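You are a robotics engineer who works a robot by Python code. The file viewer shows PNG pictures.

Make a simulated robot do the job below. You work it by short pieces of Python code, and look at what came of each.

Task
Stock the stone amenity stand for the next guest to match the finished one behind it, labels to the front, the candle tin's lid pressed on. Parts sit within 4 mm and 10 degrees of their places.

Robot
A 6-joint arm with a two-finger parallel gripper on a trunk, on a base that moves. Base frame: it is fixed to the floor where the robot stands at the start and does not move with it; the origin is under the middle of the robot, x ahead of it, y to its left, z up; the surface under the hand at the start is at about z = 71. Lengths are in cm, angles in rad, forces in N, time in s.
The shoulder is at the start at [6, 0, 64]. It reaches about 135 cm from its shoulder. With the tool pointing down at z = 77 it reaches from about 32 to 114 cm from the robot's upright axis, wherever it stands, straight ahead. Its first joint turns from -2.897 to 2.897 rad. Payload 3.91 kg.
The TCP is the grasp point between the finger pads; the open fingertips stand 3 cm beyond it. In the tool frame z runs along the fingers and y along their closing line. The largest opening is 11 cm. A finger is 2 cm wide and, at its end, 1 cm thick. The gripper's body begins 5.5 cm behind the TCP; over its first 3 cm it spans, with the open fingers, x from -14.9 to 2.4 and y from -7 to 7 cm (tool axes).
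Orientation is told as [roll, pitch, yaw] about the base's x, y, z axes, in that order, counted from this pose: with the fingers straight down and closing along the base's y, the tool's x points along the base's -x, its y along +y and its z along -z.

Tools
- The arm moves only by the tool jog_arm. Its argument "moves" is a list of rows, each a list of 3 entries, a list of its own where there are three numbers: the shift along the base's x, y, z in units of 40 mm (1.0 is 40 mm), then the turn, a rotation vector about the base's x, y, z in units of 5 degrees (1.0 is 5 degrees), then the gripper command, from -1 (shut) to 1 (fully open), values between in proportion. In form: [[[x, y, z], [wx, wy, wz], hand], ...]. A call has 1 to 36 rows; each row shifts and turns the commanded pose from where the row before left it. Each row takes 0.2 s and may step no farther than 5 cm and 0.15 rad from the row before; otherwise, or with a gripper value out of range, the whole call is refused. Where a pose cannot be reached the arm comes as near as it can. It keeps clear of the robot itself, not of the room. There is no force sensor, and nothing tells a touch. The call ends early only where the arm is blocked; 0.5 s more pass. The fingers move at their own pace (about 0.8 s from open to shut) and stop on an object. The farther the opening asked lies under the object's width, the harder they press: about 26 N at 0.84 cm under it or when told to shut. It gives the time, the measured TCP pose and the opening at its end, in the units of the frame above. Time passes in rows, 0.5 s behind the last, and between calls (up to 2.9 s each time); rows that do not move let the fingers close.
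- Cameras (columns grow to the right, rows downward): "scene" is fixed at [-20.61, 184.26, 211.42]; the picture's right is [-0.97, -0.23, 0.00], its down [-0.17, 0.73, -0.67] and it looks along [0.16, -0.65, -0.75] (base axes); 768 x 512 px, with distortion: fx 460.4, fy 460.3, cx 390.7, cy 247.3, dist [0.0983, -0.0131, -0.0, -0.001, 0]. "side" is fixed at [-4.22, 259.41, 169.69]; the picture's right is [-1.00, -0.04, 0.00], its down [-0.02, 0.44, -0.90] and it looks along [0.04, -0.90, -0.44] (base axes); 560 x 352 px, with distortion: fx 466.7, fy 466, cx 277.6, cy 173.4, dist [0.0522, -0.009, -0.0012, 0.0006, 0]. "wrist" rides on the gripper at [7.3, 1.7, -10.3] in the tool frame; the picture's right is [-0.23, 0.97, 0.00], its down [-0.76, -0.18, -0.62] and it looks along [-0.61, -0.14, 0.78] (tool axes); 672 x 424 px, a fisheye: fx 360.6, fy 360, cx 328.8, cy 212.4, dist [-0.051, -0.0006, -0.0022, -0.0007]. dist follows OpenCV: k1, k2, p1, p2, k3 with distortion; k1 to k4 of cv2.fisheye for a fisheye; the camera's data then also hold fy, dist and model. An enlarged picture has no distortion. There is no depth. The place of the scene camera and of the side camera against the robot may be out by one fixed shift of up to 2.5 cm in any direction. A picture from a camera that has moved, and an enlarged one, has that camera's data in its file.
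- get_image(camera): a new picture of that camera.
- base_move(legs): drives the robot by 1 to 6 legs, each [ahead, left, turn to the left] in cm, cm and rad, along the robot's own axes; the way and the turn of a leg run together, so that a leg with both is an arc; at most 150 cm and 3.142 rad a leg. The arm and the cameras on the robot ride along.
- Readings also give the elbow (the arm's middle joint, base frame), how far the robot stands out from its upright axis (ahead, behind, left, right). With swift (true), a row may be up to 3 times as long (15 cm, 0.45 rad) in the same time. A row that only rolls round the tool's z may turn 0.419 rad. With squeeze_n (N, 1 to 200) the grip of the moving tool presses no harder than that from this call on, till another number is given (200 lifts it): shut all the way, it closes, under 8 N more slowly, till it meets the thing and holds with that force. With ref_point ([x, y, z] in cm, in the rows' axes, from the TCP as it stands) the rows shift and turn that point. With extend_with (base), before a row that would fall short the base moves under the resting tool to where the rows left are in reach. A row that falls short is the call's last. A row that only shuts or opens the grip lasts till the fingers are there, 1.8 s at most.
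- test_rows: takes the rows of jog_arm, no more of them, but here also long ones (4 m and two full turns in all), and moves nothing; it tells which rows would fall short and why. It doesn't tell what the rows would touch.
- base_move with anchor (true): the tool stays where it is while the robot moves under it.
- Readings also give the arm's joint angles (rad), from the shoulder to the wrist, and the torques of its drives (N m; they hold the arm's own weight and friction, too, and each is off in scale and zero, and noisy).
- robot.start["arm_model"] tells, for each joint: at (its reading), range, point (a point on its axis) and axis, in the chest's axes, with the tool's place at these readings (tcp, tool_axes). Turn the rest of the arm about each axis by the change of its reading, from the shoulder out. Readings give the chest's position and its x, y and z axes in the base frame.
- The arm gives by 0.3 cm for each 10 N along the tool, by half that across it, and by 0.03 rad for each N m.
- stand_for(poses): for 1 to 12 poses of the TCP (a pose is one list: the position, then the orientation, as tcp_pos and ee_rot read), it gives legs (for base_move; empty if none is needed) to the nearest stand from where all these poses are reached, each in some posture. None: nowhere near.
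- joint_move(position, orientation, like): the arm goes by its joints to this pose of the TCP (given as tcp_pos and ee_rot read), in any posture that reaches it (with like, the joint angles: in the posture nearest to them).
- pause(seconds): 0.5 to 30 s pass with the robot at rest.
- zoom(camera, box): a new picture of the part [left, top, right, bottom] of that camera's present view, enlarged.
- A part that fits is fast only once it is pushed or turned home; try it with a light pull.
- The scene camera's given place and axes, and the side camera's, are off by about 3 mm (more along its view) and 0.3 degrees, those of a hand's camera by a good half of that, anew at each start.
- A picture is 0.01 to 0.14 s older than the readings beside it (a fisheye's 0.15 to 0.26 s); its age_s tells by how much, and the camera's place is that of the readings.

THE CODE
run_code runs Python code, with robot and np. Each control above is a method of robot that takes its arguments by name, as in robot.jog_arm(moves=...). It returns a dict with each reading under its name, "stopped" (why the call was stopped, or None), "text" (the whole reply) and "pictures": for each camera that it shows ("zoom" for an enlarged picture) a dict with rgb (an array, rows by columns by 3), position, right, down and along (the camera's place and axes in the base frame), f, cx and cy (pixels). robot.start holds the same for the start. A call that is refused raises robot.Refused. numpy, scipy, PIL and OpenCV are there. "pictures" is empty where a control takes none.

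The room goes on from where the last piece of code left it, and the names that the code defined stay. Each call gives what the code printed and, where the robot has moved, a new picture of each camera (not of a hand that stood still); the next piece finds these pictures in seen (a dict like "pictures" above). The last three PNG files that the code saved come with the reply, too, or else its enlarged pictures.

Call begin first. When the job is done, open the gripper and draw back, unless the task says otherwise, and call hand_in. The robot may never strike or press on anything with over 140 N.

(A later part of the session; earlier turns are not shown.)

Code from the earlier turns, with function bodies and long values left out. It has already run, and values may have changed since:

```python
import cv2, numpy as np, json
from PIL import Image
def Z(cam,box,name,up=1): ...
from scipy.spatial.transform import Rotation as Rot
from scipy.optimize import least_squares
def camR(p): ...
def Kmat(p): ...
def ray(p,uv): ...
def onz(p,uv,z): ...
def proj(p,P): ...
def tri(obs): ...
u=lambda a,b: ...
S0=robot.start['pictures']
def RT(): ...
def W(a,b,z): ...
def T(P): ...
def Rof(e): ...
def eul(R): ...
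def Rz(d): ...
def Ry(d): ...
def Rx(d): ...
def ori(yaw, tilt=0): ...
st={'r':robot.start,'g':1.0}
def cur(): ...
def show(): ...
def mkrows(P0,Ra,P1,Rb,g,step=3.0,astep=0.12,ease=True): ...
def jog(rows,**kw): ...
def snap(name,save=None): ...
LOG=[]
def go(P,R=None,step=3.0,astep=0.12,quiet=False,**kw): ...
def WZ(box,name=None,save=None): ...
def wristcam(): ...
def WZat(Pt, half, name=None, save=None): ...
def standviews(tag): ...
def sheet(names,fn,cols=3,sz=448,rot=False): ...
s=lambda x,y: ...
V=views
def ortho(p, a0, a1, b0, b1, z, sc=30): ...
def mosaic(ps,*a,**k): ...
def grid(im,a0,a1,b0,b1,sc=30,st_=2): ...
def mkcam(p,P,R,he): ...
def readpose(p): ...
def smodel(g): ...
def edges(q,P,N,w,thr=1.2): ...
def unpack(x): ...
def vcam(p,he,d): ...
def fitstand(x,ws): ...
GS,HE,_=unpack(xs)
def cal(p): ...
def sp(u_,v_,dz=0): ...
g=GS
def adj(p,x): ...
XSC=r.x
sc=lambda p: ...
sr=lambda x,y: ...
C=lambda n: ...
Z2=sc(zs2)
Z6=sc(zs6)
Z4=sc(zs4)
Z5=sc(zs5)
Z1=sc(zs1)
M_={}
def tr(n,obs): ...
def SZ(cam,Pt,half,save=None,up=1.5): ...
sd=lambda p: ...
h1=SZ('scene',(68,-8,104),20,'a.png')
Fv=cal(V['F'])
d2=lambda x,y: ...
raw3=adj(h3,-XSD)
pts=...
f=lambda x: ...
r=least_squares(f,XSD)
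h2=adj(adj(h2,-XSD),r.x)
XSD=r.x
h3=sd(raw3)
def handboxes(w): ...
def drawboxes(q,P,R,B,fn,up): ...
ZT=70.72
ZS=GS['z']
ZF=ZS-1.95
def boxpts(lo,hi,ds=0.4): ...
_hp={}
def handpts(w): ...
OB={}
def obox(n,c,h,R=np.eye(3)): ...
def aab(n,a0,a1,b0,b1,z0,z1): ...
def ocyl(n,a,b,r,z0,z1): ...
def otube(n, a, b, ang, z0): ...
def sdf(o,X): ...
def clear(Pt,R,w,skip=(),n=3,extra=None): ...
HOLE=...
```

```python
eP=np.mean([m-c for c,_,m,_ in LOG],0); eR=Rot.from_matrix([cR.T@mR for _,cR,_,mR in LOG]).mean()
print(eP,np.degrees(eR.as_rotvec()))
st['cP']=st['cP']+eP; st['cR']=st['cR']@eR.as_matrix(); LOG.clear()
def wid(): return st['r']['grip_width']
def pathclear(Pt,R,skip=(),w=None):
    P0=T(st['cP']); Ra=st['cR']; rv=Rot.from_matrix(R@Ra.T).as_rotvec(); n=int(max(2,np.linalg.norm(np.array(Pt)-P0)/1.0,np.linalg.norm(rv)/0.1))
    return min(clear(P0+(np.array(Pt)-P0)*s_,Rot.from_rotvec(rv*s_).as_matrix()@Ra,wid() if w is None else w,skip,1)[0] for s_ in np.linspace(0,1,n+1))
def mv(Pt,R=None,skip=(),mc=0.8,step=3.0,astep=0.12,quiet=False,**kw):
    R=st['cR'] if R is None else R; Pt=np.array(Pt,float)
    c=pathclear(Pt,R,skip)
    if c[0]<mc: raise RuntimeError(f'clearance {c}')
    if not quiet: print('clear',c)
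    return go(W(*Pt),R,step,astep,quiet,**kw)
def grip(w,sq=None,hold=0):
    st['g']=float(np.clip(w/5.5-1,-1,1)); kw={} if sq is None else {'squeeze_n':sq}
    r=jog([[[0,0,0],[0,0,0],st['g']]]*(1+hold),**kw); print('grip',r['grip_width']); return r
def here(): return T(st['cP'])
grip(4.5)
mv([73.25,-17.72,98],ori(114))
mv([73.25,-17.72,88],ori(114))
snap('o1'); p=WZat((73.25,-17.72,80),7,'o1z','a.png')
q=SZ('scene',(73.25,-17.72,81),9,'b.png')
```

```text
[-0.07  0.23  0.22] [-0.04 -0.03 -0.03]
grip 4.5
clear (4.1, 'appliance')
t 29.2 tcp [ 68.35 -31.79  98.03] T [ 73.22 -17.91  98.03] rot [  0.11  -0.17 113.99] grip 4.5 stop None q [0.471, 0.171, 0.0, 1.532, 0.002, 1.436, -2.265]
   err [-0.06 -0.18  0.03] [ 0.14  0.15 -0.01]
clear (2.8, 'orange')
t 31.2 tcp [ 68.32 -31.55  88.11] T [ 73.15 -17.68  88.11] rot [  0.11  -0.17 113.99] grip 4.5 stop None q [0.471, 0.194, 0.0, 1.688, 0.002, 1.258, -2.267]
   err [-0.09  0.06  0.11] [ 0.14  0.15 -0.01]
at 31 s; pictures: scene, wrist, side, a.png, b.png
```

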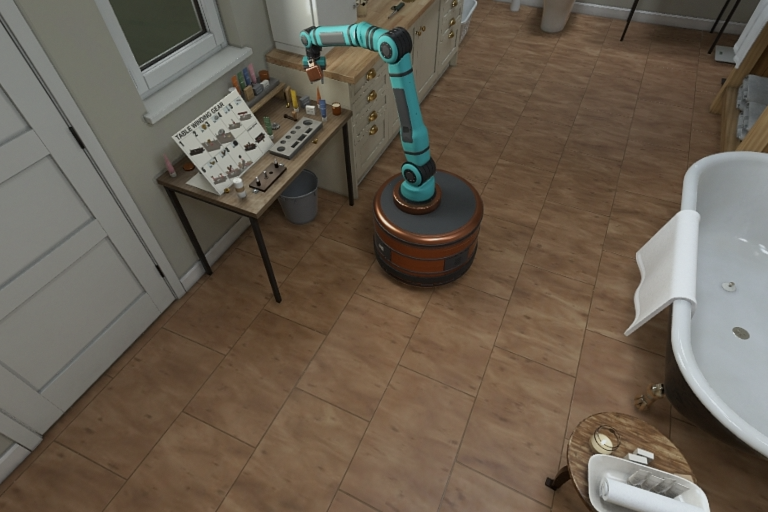

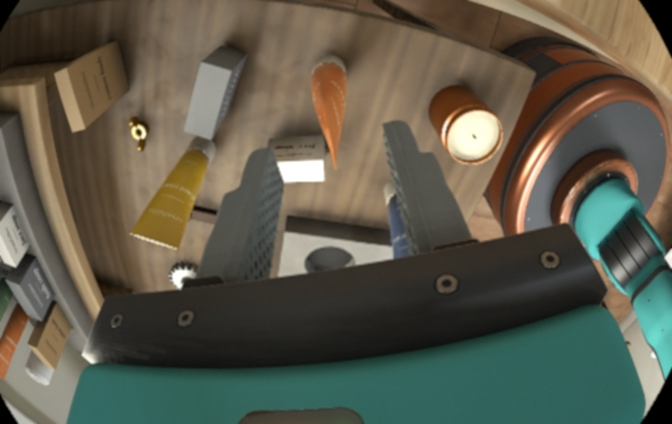

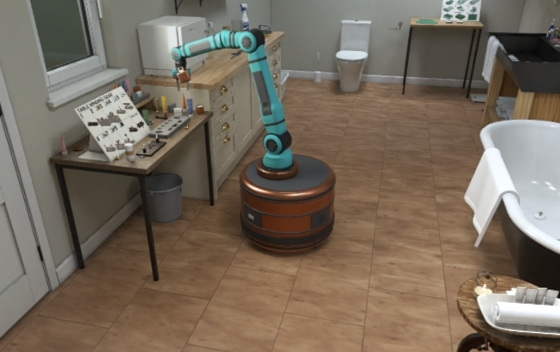

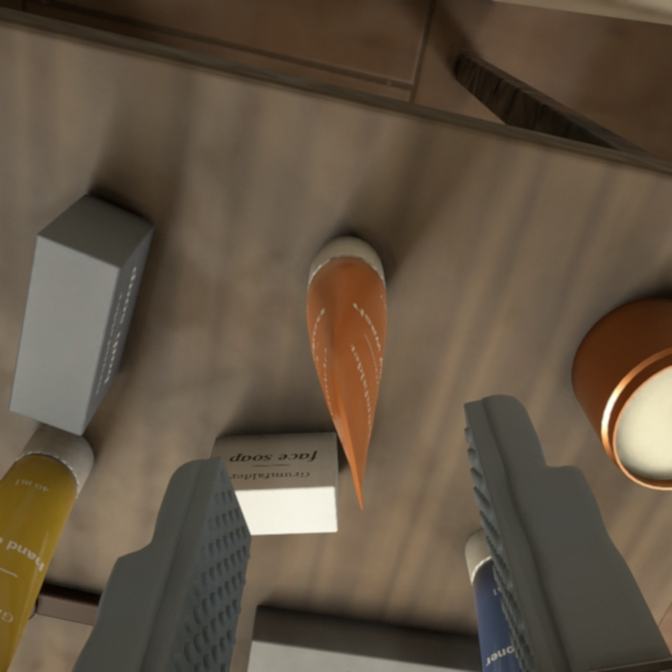

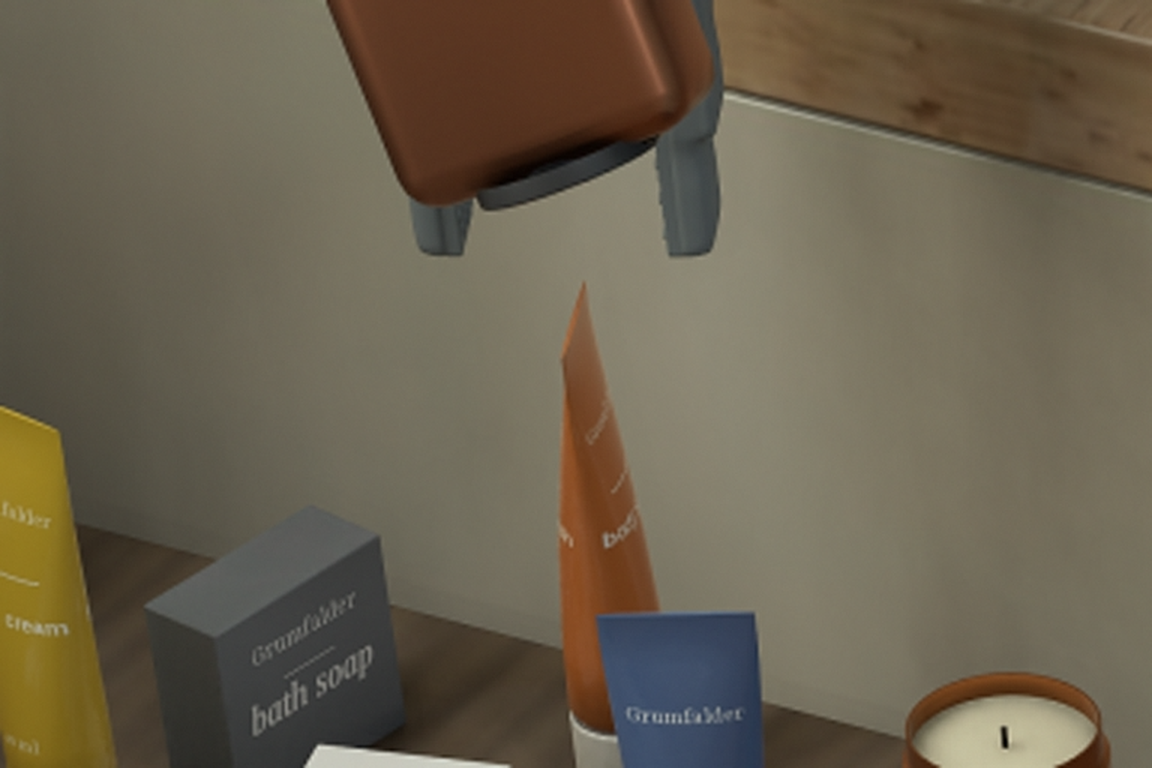

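```python
def circ(c,r,n=48): t=np.linspace(0,2*np.pi,n); return np.c_[c[0]+r*np.cos(t),c[1]+r*np.sin(t),np.full(n,c[2])]
def rect(c,l,w,ang): return np.array([[l,w,0],[-l,w,0],[-l,-w,0],[l,-w,0],[l,w,0]])@Rz(ang).T+np.array(c)
def tubeL(a,b,ang,z0,r=1.22): return [circ((a,b,z0),r),circ((a,b,z0+1.9),r),rect((a,b,z0+12.2),1.75,.05,ang)]
def boxL(a,b,ang,z0,l,w,h):
    A=rect((a,b,z0),l/2,w/2,ang); B=rect((a,b,z0+h),l/2,w/2,ang); return [A,B]+[np.array([A[i],B[i]]) for i in range(4)]
def fingL(w=None,P=None,R=None):
    if P is None: P,R=cur()
    w=wid() if w is None else w
    return [(np.array([[1,s_*w/2,0],[1,s_*w/2,3],[-1,s_*w/2,3],[-1,s_*w/2,0]])@R.T+P)@RT() for s_ in (-1,1)]
def over(q,Ls,fn,up=1.5,cols=None):
    im=cv2.resize(q['rgb'],None,fx=up,fy=up,interpolation=cv2.INTER_CUBIC)
    for i,L in enumerate(Ls):
        uv=(((proj(q,np.array(L)@RT().T)+.5)*up-.5)*16).round().astype(np.int32)
        cv2.polylines(im,[uv],False,(0,255,255) if cols is None else cols[i],1,cv2.LINE_AA,4)
    Image.fromarray(im).save(fn)
pc=cal(p)
over(pc,tubeL(73.25,-17.72,114,ZT)+fingL(4.5,*readpose(p))+boxL(74.54,-10.4,13.4,ZT,4.65,1.9,4.1)+boxL(81.46,-15.62,78,ZT,5.66,2.3,4.85),'a.png')
over(q,tubeL(73.25,-17.72,114,ZT)+fingL(),'b.png')
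```

```text
at 31 s; pictures: a.png, b.png
```

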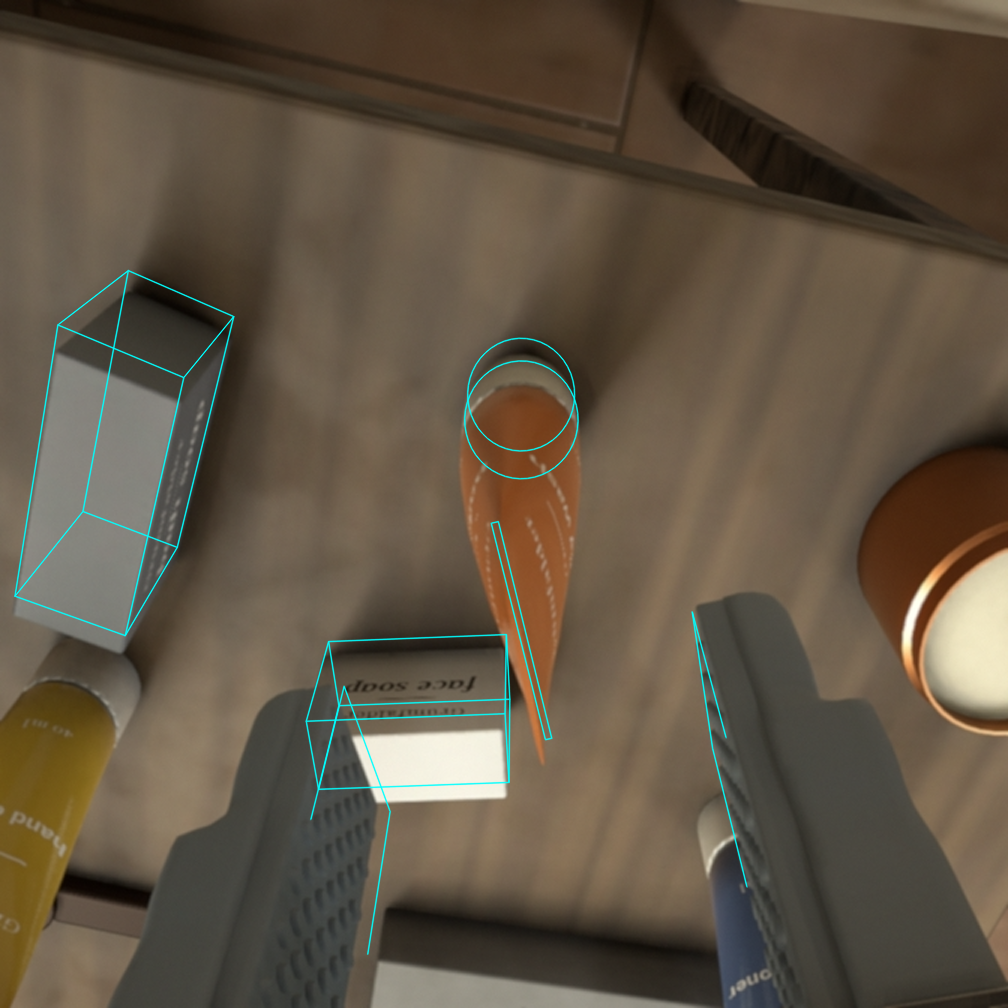

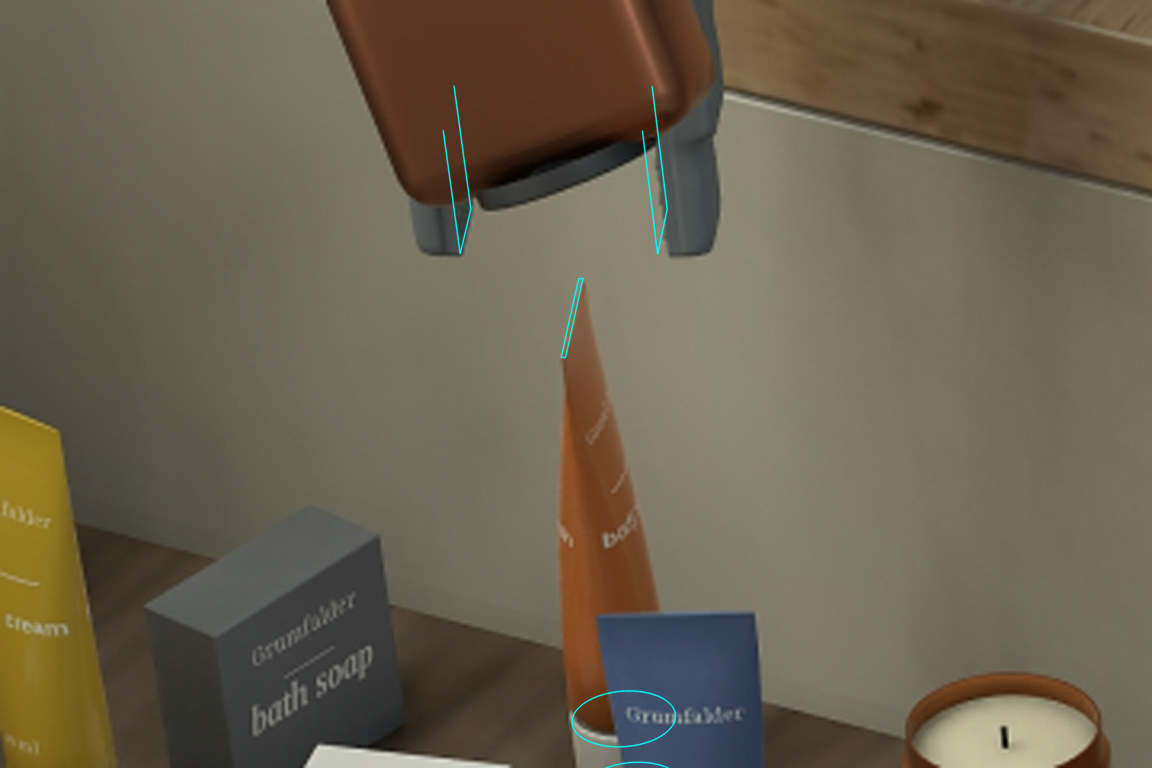

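```python
ex=Rz(114)@[1,0,0]
c1=T(onz(pc,(345,236),ZT))+1.22*ex; c2=T(onz(pc,(362,511),82.9))-1.75*ex
print(c1,c2)
def tocmd(Pt):
    # a point measured in the present readings' frame -> commanded frame
    return np.array(Pt)+T(st['cP']-cur()[0])
c=(c1+c2)/2; print(c,tocmd(c))
tg=np.r_[tocmd(c)[:2],81.2]
mv([tg[0],tg[1],86.5],skip=['orange'],quiet=True)
mv(tg,skip=['orange'],step=1.5)
p=WZat((c[0],c[1],78),6,'o2z'); pc=cal(p)
over(pc,tubeL(c[0],c[1],114,ZT)+fingL(4.5,*readpose(p)),'a.png')
q=SZ('scene',(73.25,-17.72,79),9,'b.png')
```

```text
[ 72.99 -17.46  70.72] [ 73.22 -17.19  82.9 ]
[ 73.1  -17.32  76.81] [ 73.2  -17.36  76.7 ]
clear (2.8, 'counter')
t 33.5 tcp [ 68.19 -31.24  81.35] T [ 72.96 -17.4   81.35] rot [  0.11  -0.17 113.99] grip 4.5 stop None q [0.466, 0.223, 0.0, 1.775, 0.003, 1.143, -2.262]
   err [-0.25  0.01  0.15] [ 0.14  0.15 -0.01]
at 34 s; pictures: scene, wrist, side, a.png, b.png
```

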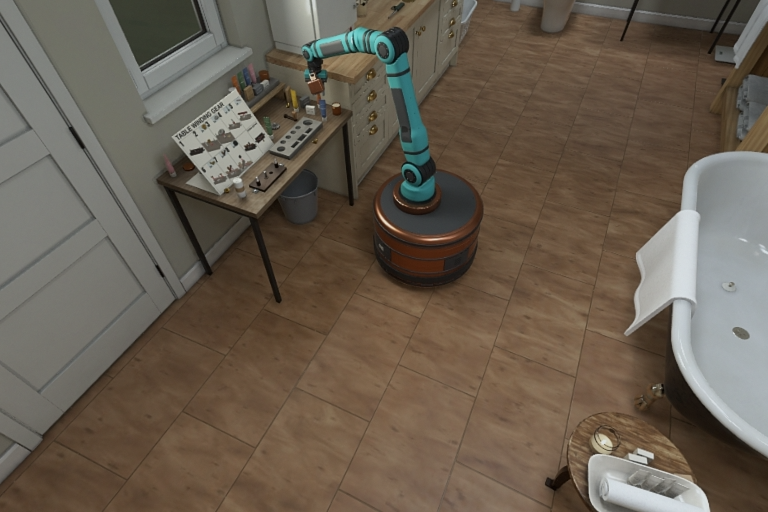

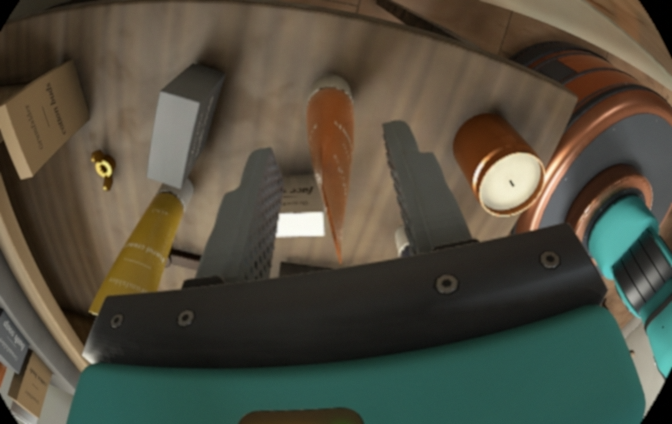

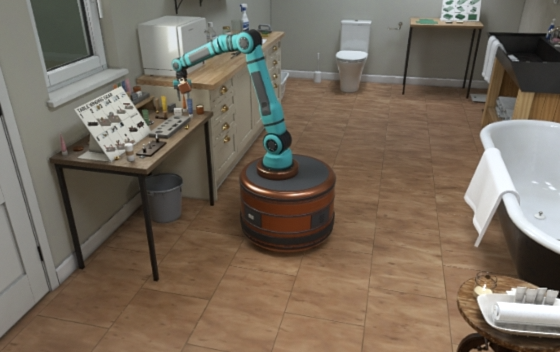

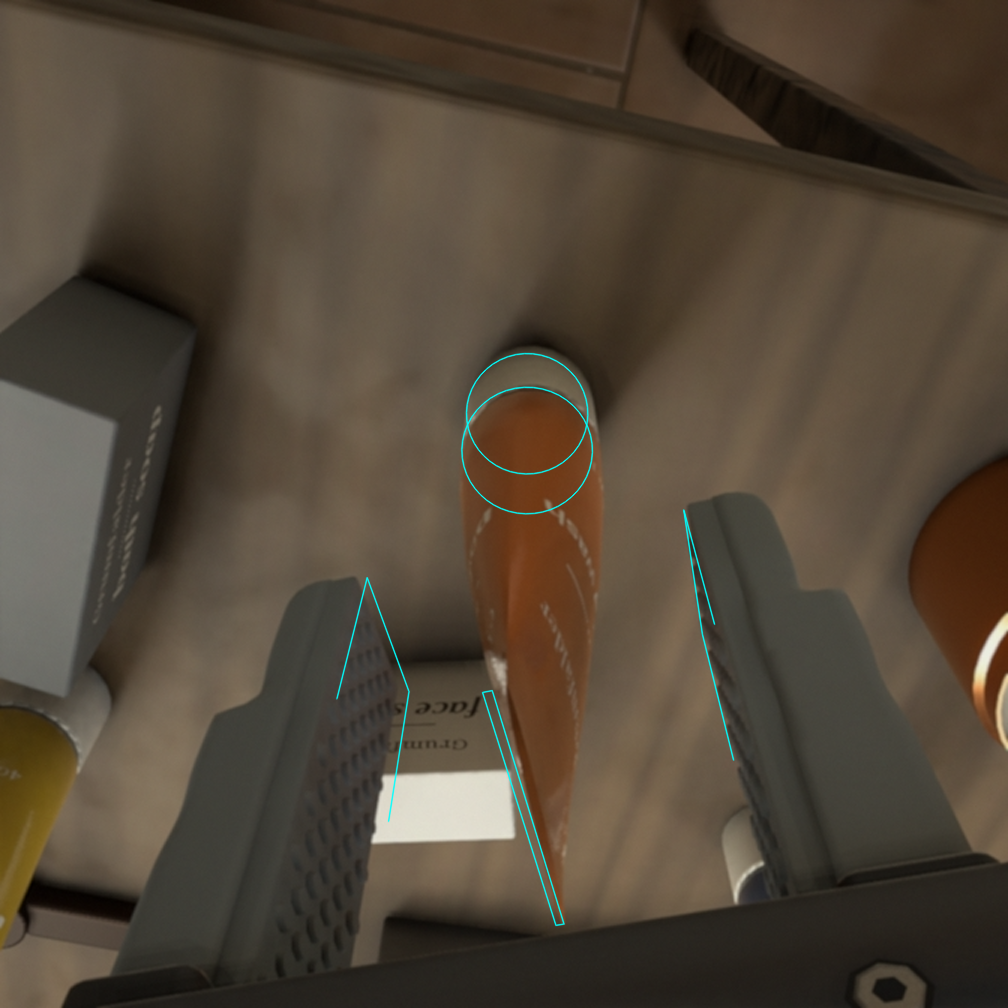

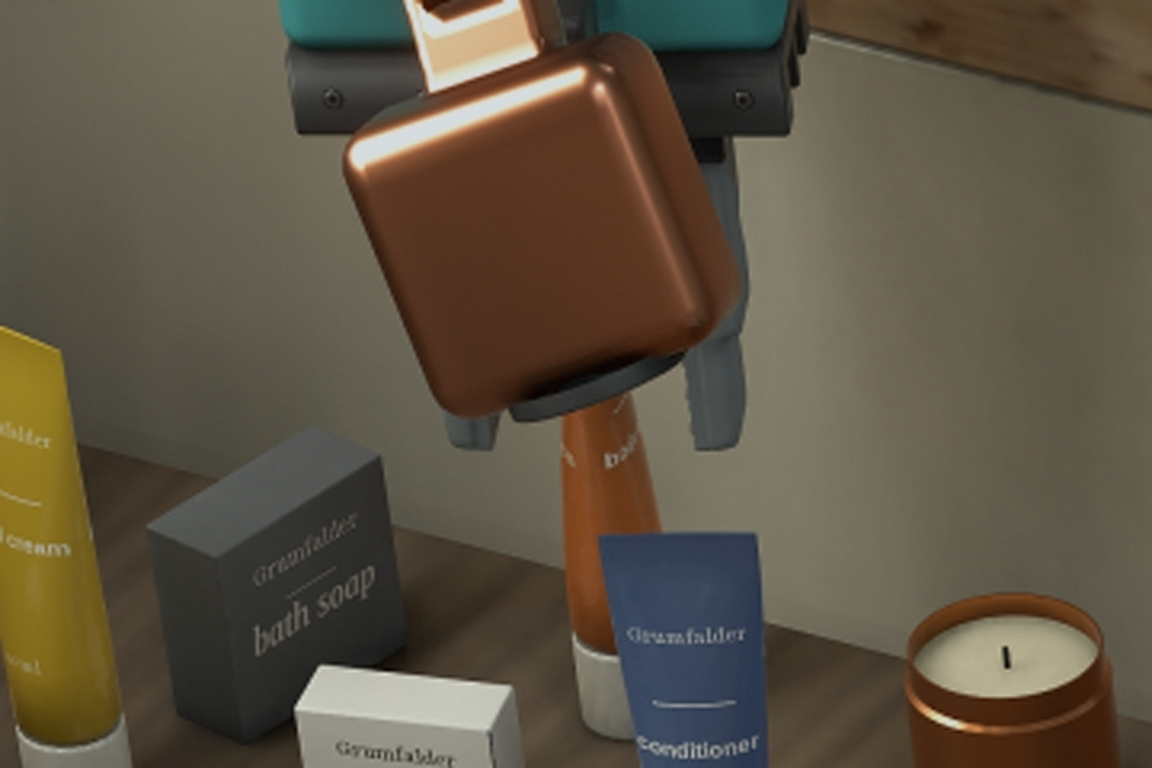

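```python
def handpts(w):
    w=round(w,1)
    if w not in _hp:
        B=handboxes(w); body=[boxpts(*b,0.5) for i,b in enumerate(B[:8]) if i not in (3,6)]
        body.append(boxpts((-2.4,-4.5,-3.5),(2.4,4.5,3.5),0.5)@Ry(-20).T+[-11.6,0,-9.5])
        rs=np.random.RandomState(0).randn(900,3); body.append(rs/np.linalg.norm(rs,axis=1)[:,None]*6.0+[0,0,-20.5])
        _hp[w]=(np.vstack(body),np.vstack([boxpts(*b,0.3) for b in B[8:]]))
    return _hp[w]
_hp.clear()
mv(here(),ori(112),skip=['orange'],quiet=True)
grip(2.6); grip(0,sq=10,hold=2)
p0=WZat((c[0],c[1],77),6,'o3z','a.png')
del OB['orange']
mv(here()+[0,0,2.0],step=1.0)
p=WZat((c[0],c[1],79),6,'o4z','b.png')
q=SZ('scene',(73.25,-17.72,77),7,'c.png')
```

```text
grip 2.64
grip 1.65
clear (2.8, 'counter')
t 37.4 tcp [ 68.41 -31.26  83.46] T [ 73.18 -17.38  83.46] rot [  0.34  -0.4  112.04] grip 1.65 stop None q [0.466, 0.216, 0.0, 1.747, 0.003, 1.182, -2.227]
   err [-0.03 -0.01  0.26] [0.33 0.41 0.04]
at 37 s; pictures: scene, wrist, side, a.png, b.png, c.png
```

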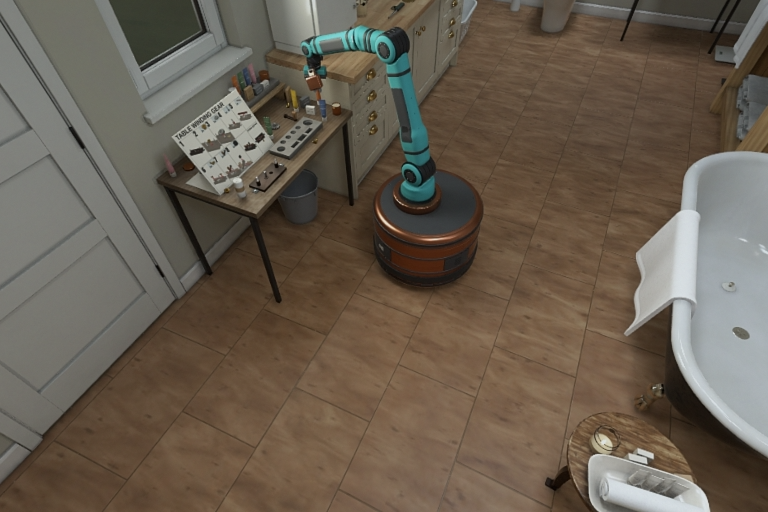

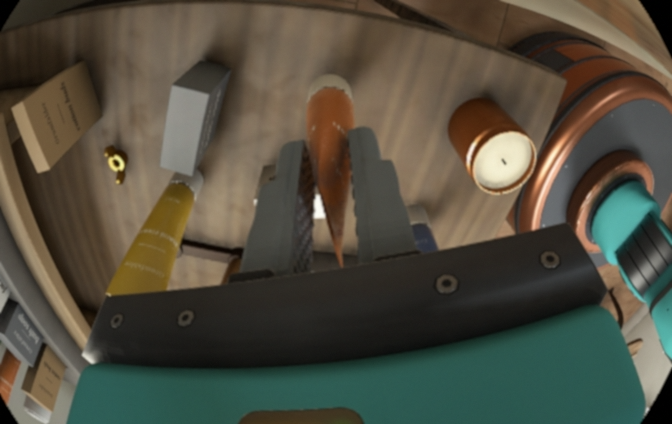

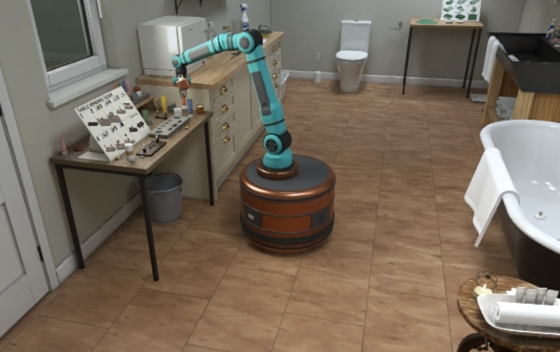

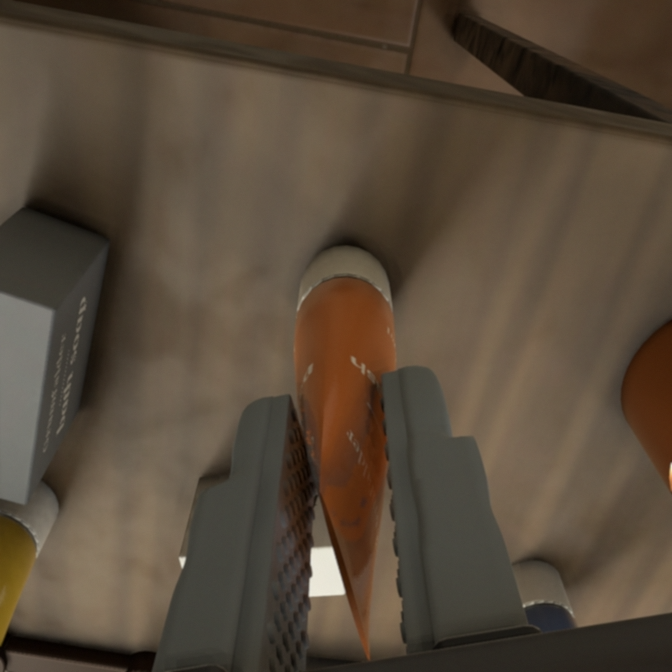

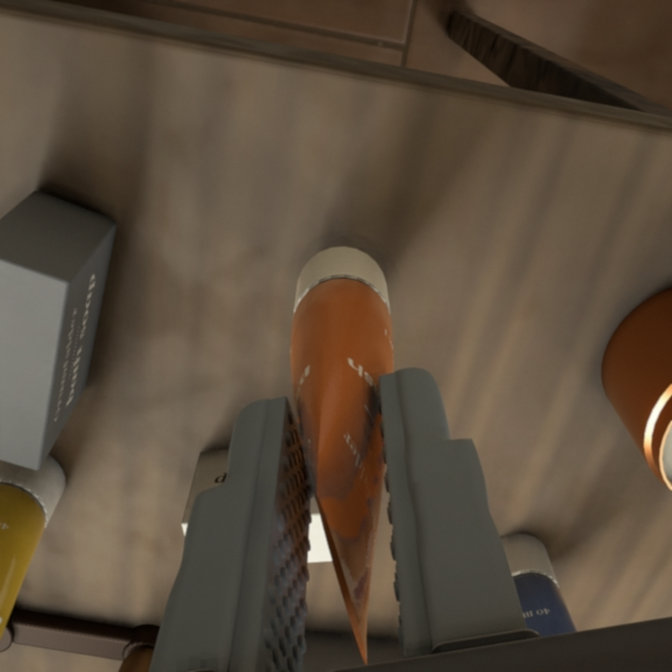

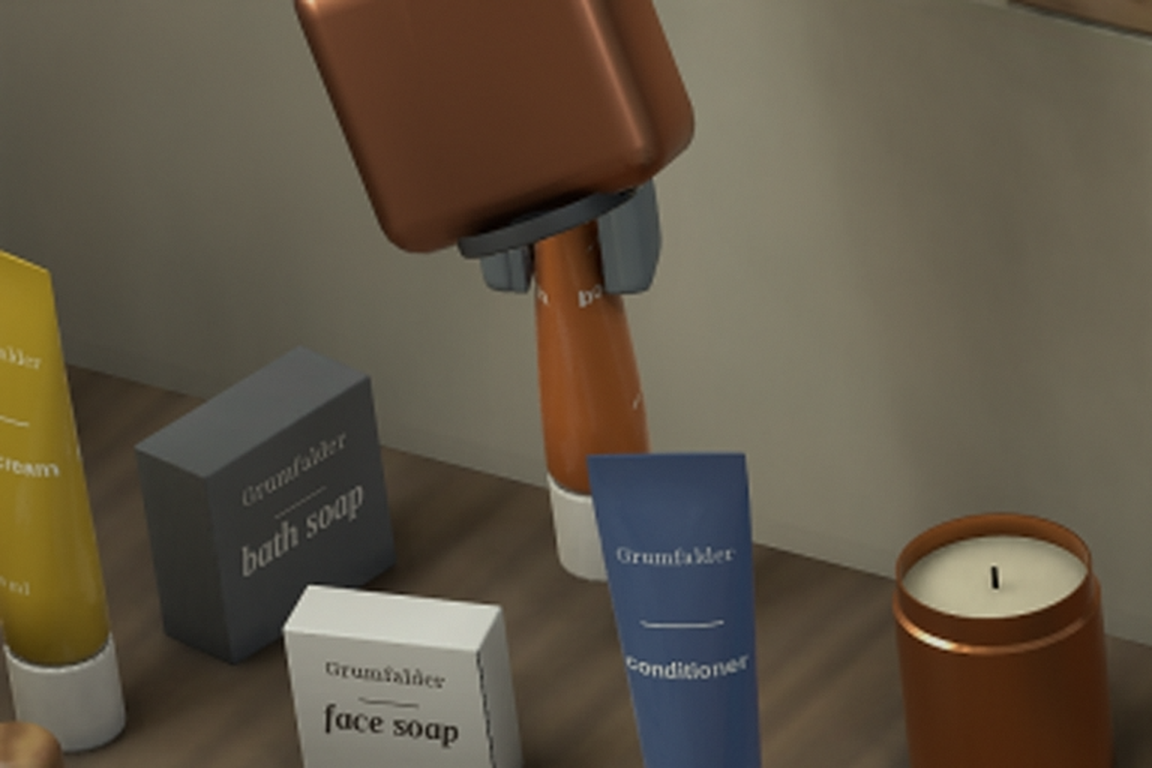

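```python
mv(here()*[1,1,0]+[0,0,97],quiet=True,step=2.5)
H=HOLE['orange']
mv([H[0],H[1],96],ori(90),quiet=True,step=2.5)
mv([H[0],H[1],84.6],step=2)
p=WZat((H[0],H[1],74),4,'o5z'); pc=cal(p)
def holesL():
    L=[circ(HOLE[k],g['tr']) for k in ('pink','blue','green','orange')]+[circ(HOLE['towel'],g['wr']),circ(HOLE['tin'],g['nr'])]
    return L+[rect(HOLE[k],g['w'+i],g['l'+i],0) for k,i in (('face','1'),('bath','2'),('buds','3'))]
Pm=T(cur()[0])
over(pc,holesL()+tubeL(Pm[0],Pm[1],90,Pm[2]-10.55)[:2],'a.png')
q=SZ('scene',(H[0],H[1],76),6); over(q,holesL()+tubeL(Pm[0],Pm[1],90,Pm[2]-10.55)[:2],'b.png')
```

```text
clear (6.1, 'green')
t 45.8 tcp [74.23  6.81 84.77] T [71.49 21.1  84.77] rot [ 0.06  0.   90.04] grip 1.66 stop None q [-0.099, 0.188, 0.0, 1.758, 0.0, 1.194, -1.278]
   err [-0.16 -0.08  0.17] [0.01 0.06 0.04]
at 46 s; pictures: scene, wrist, side, a.png, b.png
```

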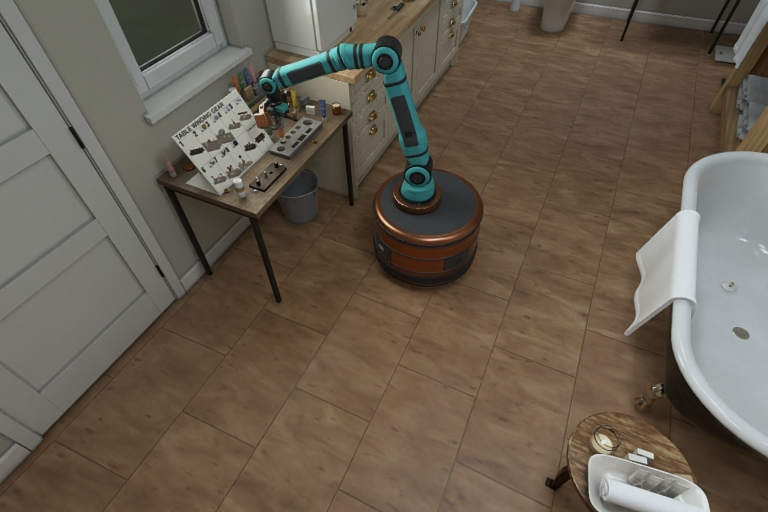

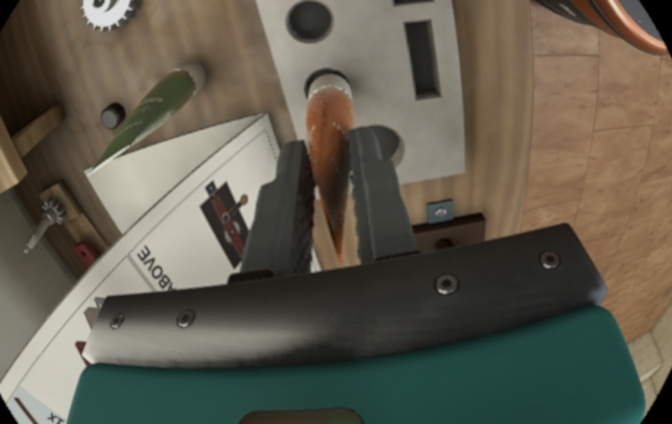

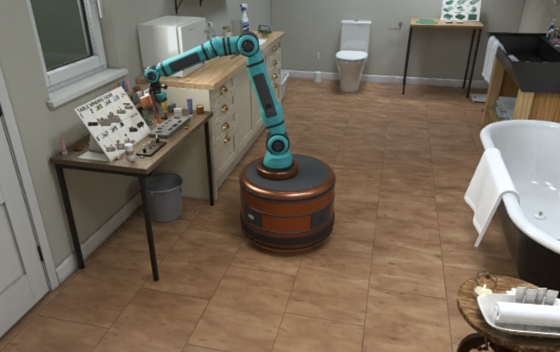

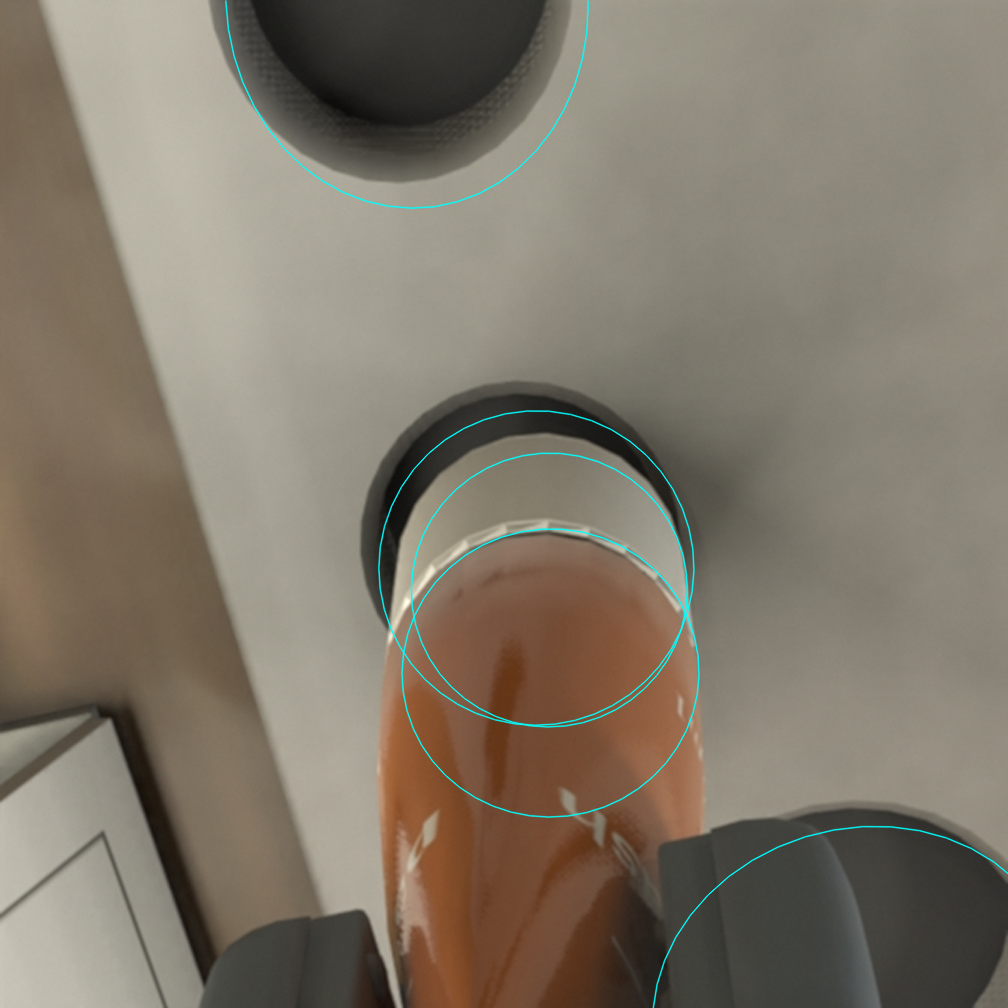

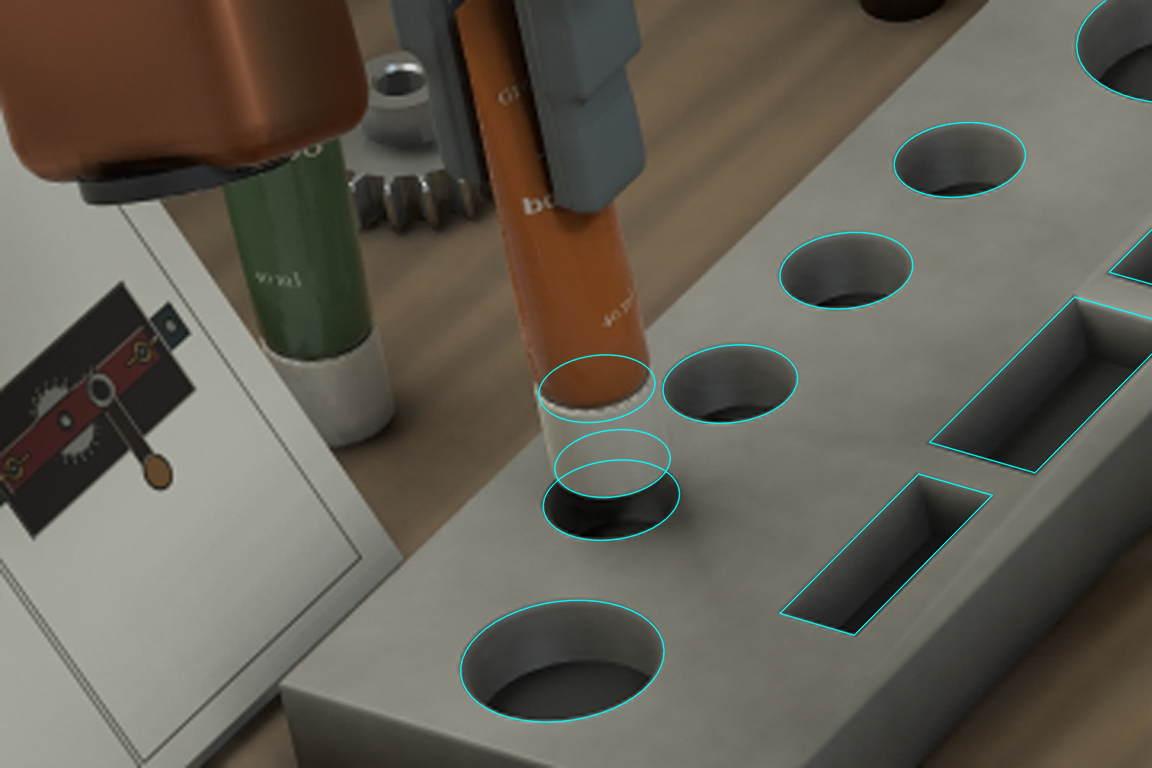

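```python
SP,SN=smodel(GS)
def loc(ps,ws=(0.4,0.2,0.1),verbose=True):
    # refine the tool pose from the stand's edges; returns 6-vector correction
    d=np.zeros(6)
    for w in ws:
        E=[]
        for p in ps:
            e=edges(vcam(p,HE,d),SP,SN,w)
            if e: E.append((p,np.array([a for a,b in e]),np.array([b for a,b in e])))
        def res(d):
            o=[]
            for p,ix,uv in E:
                q=vcam(p,HE,d); D=np.c_[(uv[:,0]-q['cx'])/q['f'],(uv[:,1]-q['cy'])/q['f'],np.ones(len(uv))]@camR(q)
                X=q['position']+D*((ZS-q['position'][2])/D[:,2])[:,None]
                e=((X-SP[ix])*SN[ix]).sum(1)/0.03; o.append(np.sign(e)*np.sqrt(np.log1p(e*e)))
            return np.concatenate(o+[d[:3]/0.15,d[3:]/0.004])
        r=least_squares(res,d,x_scale=[.1]*3+[.003]*3); d=r.x
    if verbose: print('loc n',len(r.fun),'med',round(float(np.median(np.abs(r.fun))),2),'dT',T(d[:3]),'drot',np.degrees(d[3:])@RT())
    return d
def look(Pt,half=4,wide=9):
    pw=WZat(Pt,wide); p=WZat(Pt,half); d=loc([pw,p]); P,R=readpose(p)
    st['true']=(P+d[:3],Rot.from_rotvec(d[3:]).as_matrix()@R); print('true tcp',T(st['true'][0]),np.degrees(eul(RT().T@st['true'][1])))
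    return vcam(p,HE,d),vcam(pw,HE,d)
mv(here()+[0.17,0.03,-0.6],step=1)
pc,pw=look((H[0],H[1],74))
Pm=T(st['true'][0]); zb=Pm[2]-10.55
over(pc,holesL()+[circ((H[0],H[1],zb),1.26),circ((H[0],H[1],zb+2.1),1.26)],'a.png')
q=SZ('scene',(H[0],H[1],76),6); over(q,holesL()+[circ((H[0],H[1],zb),1.26),circ((H[0],H[1],zb+2.1),1.26)],'b.png')
```

```text
clear (5.9, 'green')
t 46.5 tcp [74.44  6.86 84.21] T [71.69 21.19 84.21] rot [ 0.06  0.   90.04] grip 1.66 stop None q [-0.099, 0.194, 0.0, 1.759, 0.0, 1.185, -1.279]
   err [-0.12 -0.03  0.21] [0.01 0.06 0.04]
loc n 131 med 0.39 dT [ 0.01  0.18 -0.09] drot [-0.23  0.25  0.15]
true tcp [71.7  21.37 84.12] [ 0.42  0.18 90.24]
at 47 s; pictures: scene, wrist, side, a.png, b.png
```

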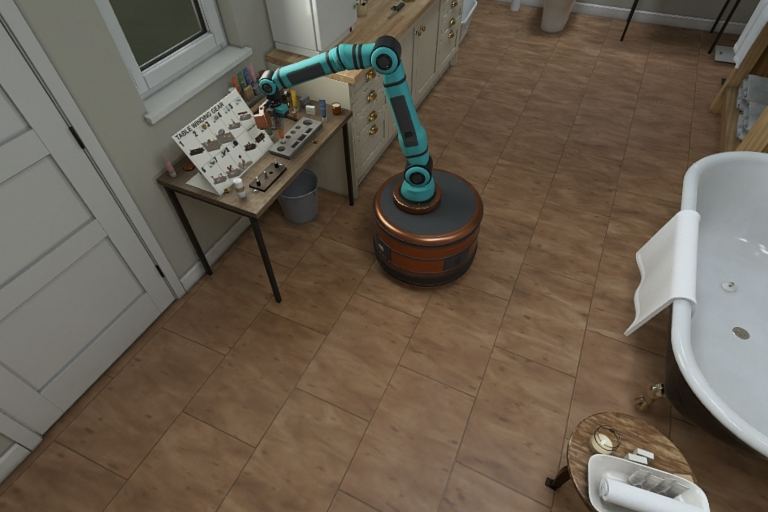

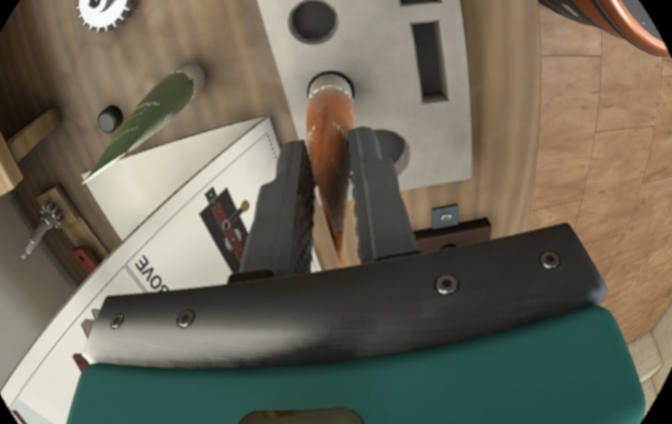

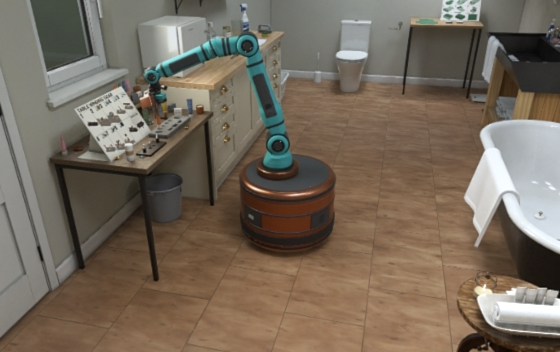

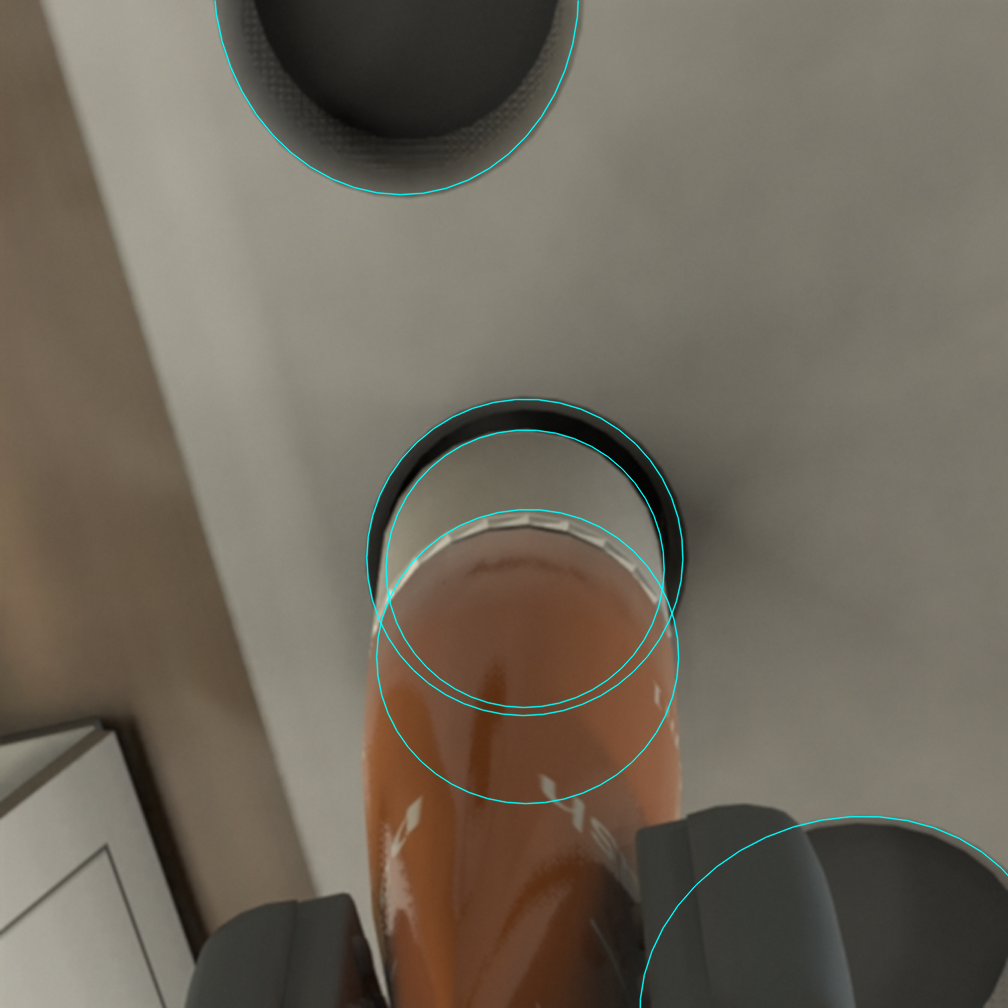

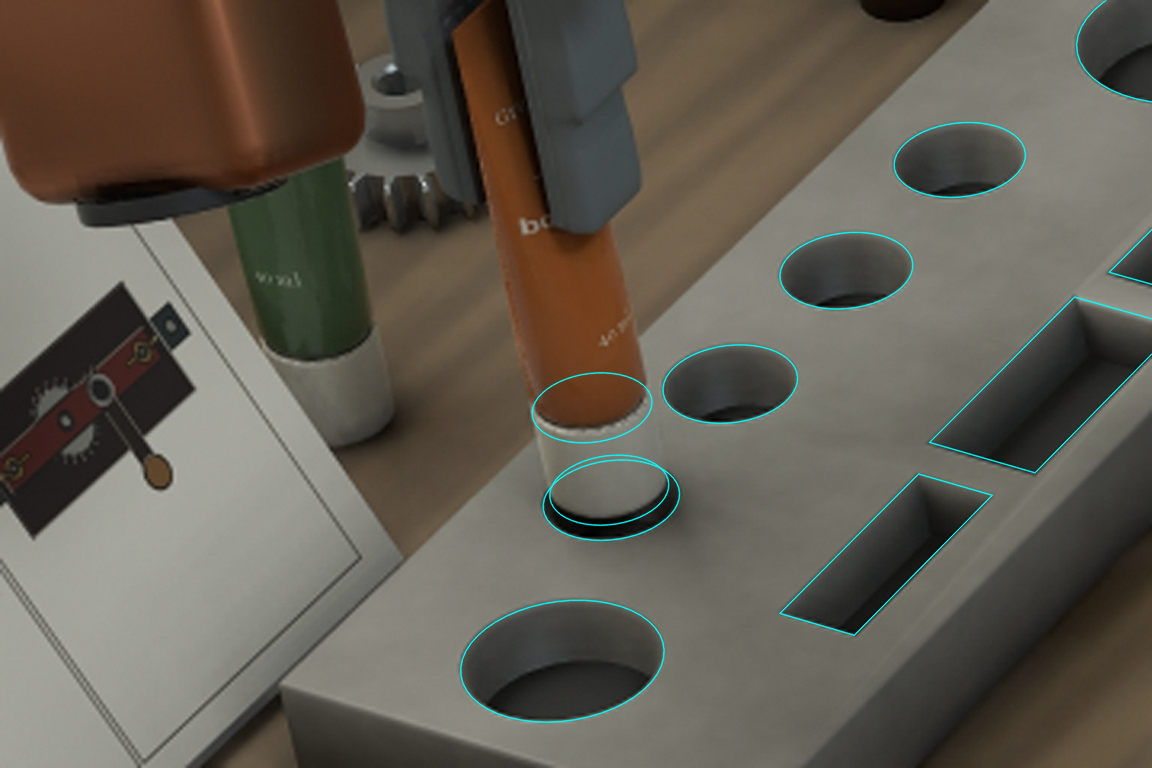

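```python
mv(here()+[-0.04,0,-1.2],step=0.6,quiet=True)
mv(here()+[0,0,-1.1],step=0.4)
q=SZ('scene',(H[0],H[1],77),6,'a.png',1)
grip(2.3); grip(3.6)
q=SZ('scene',(H[0],H[1],77),6,'b.png',1)
mv(here()+[0,0,7],step=1.5)
otube('orange',H[0],H[1],90,ZF)
q=SZ('scene',(H[0],H[1],77),8); over(q,holesL()+tubeL(H[0],H[1],90,ZF,1.26),'c.png')
```

```text
clear (4.4, 'green')
t 48.7 tcp [74.42  6.75 82.54] T [71.69 21.08 82.54] rot [-0.11  0.   90.04] grip 1.65 stop None q [-0.099, 0.202, 0.0, 1.784, 0.0, 1.15, -1.279]
   err [-0.1  -0.15  0.84] [-0.02 -0.11  0.04]
grip 2.26
grip 3.55
clear (4.4, 'green')
t 52.1 tcp [74.32  6.79 88.81] T [71.59 21.1  88.81] rot [-0.06 -0.23 89.7 ] grip 3.55 stop None q [-0.098, 0.173, 0.0, 1.703, 0.003, 1.264, -1.274]
   err [-0.2  -0.11  0.11] [ 0.21 -0.1  -0.3 ]
at 52 s; pictures: scene, wrist, side, a.png, b.png, c.png
```

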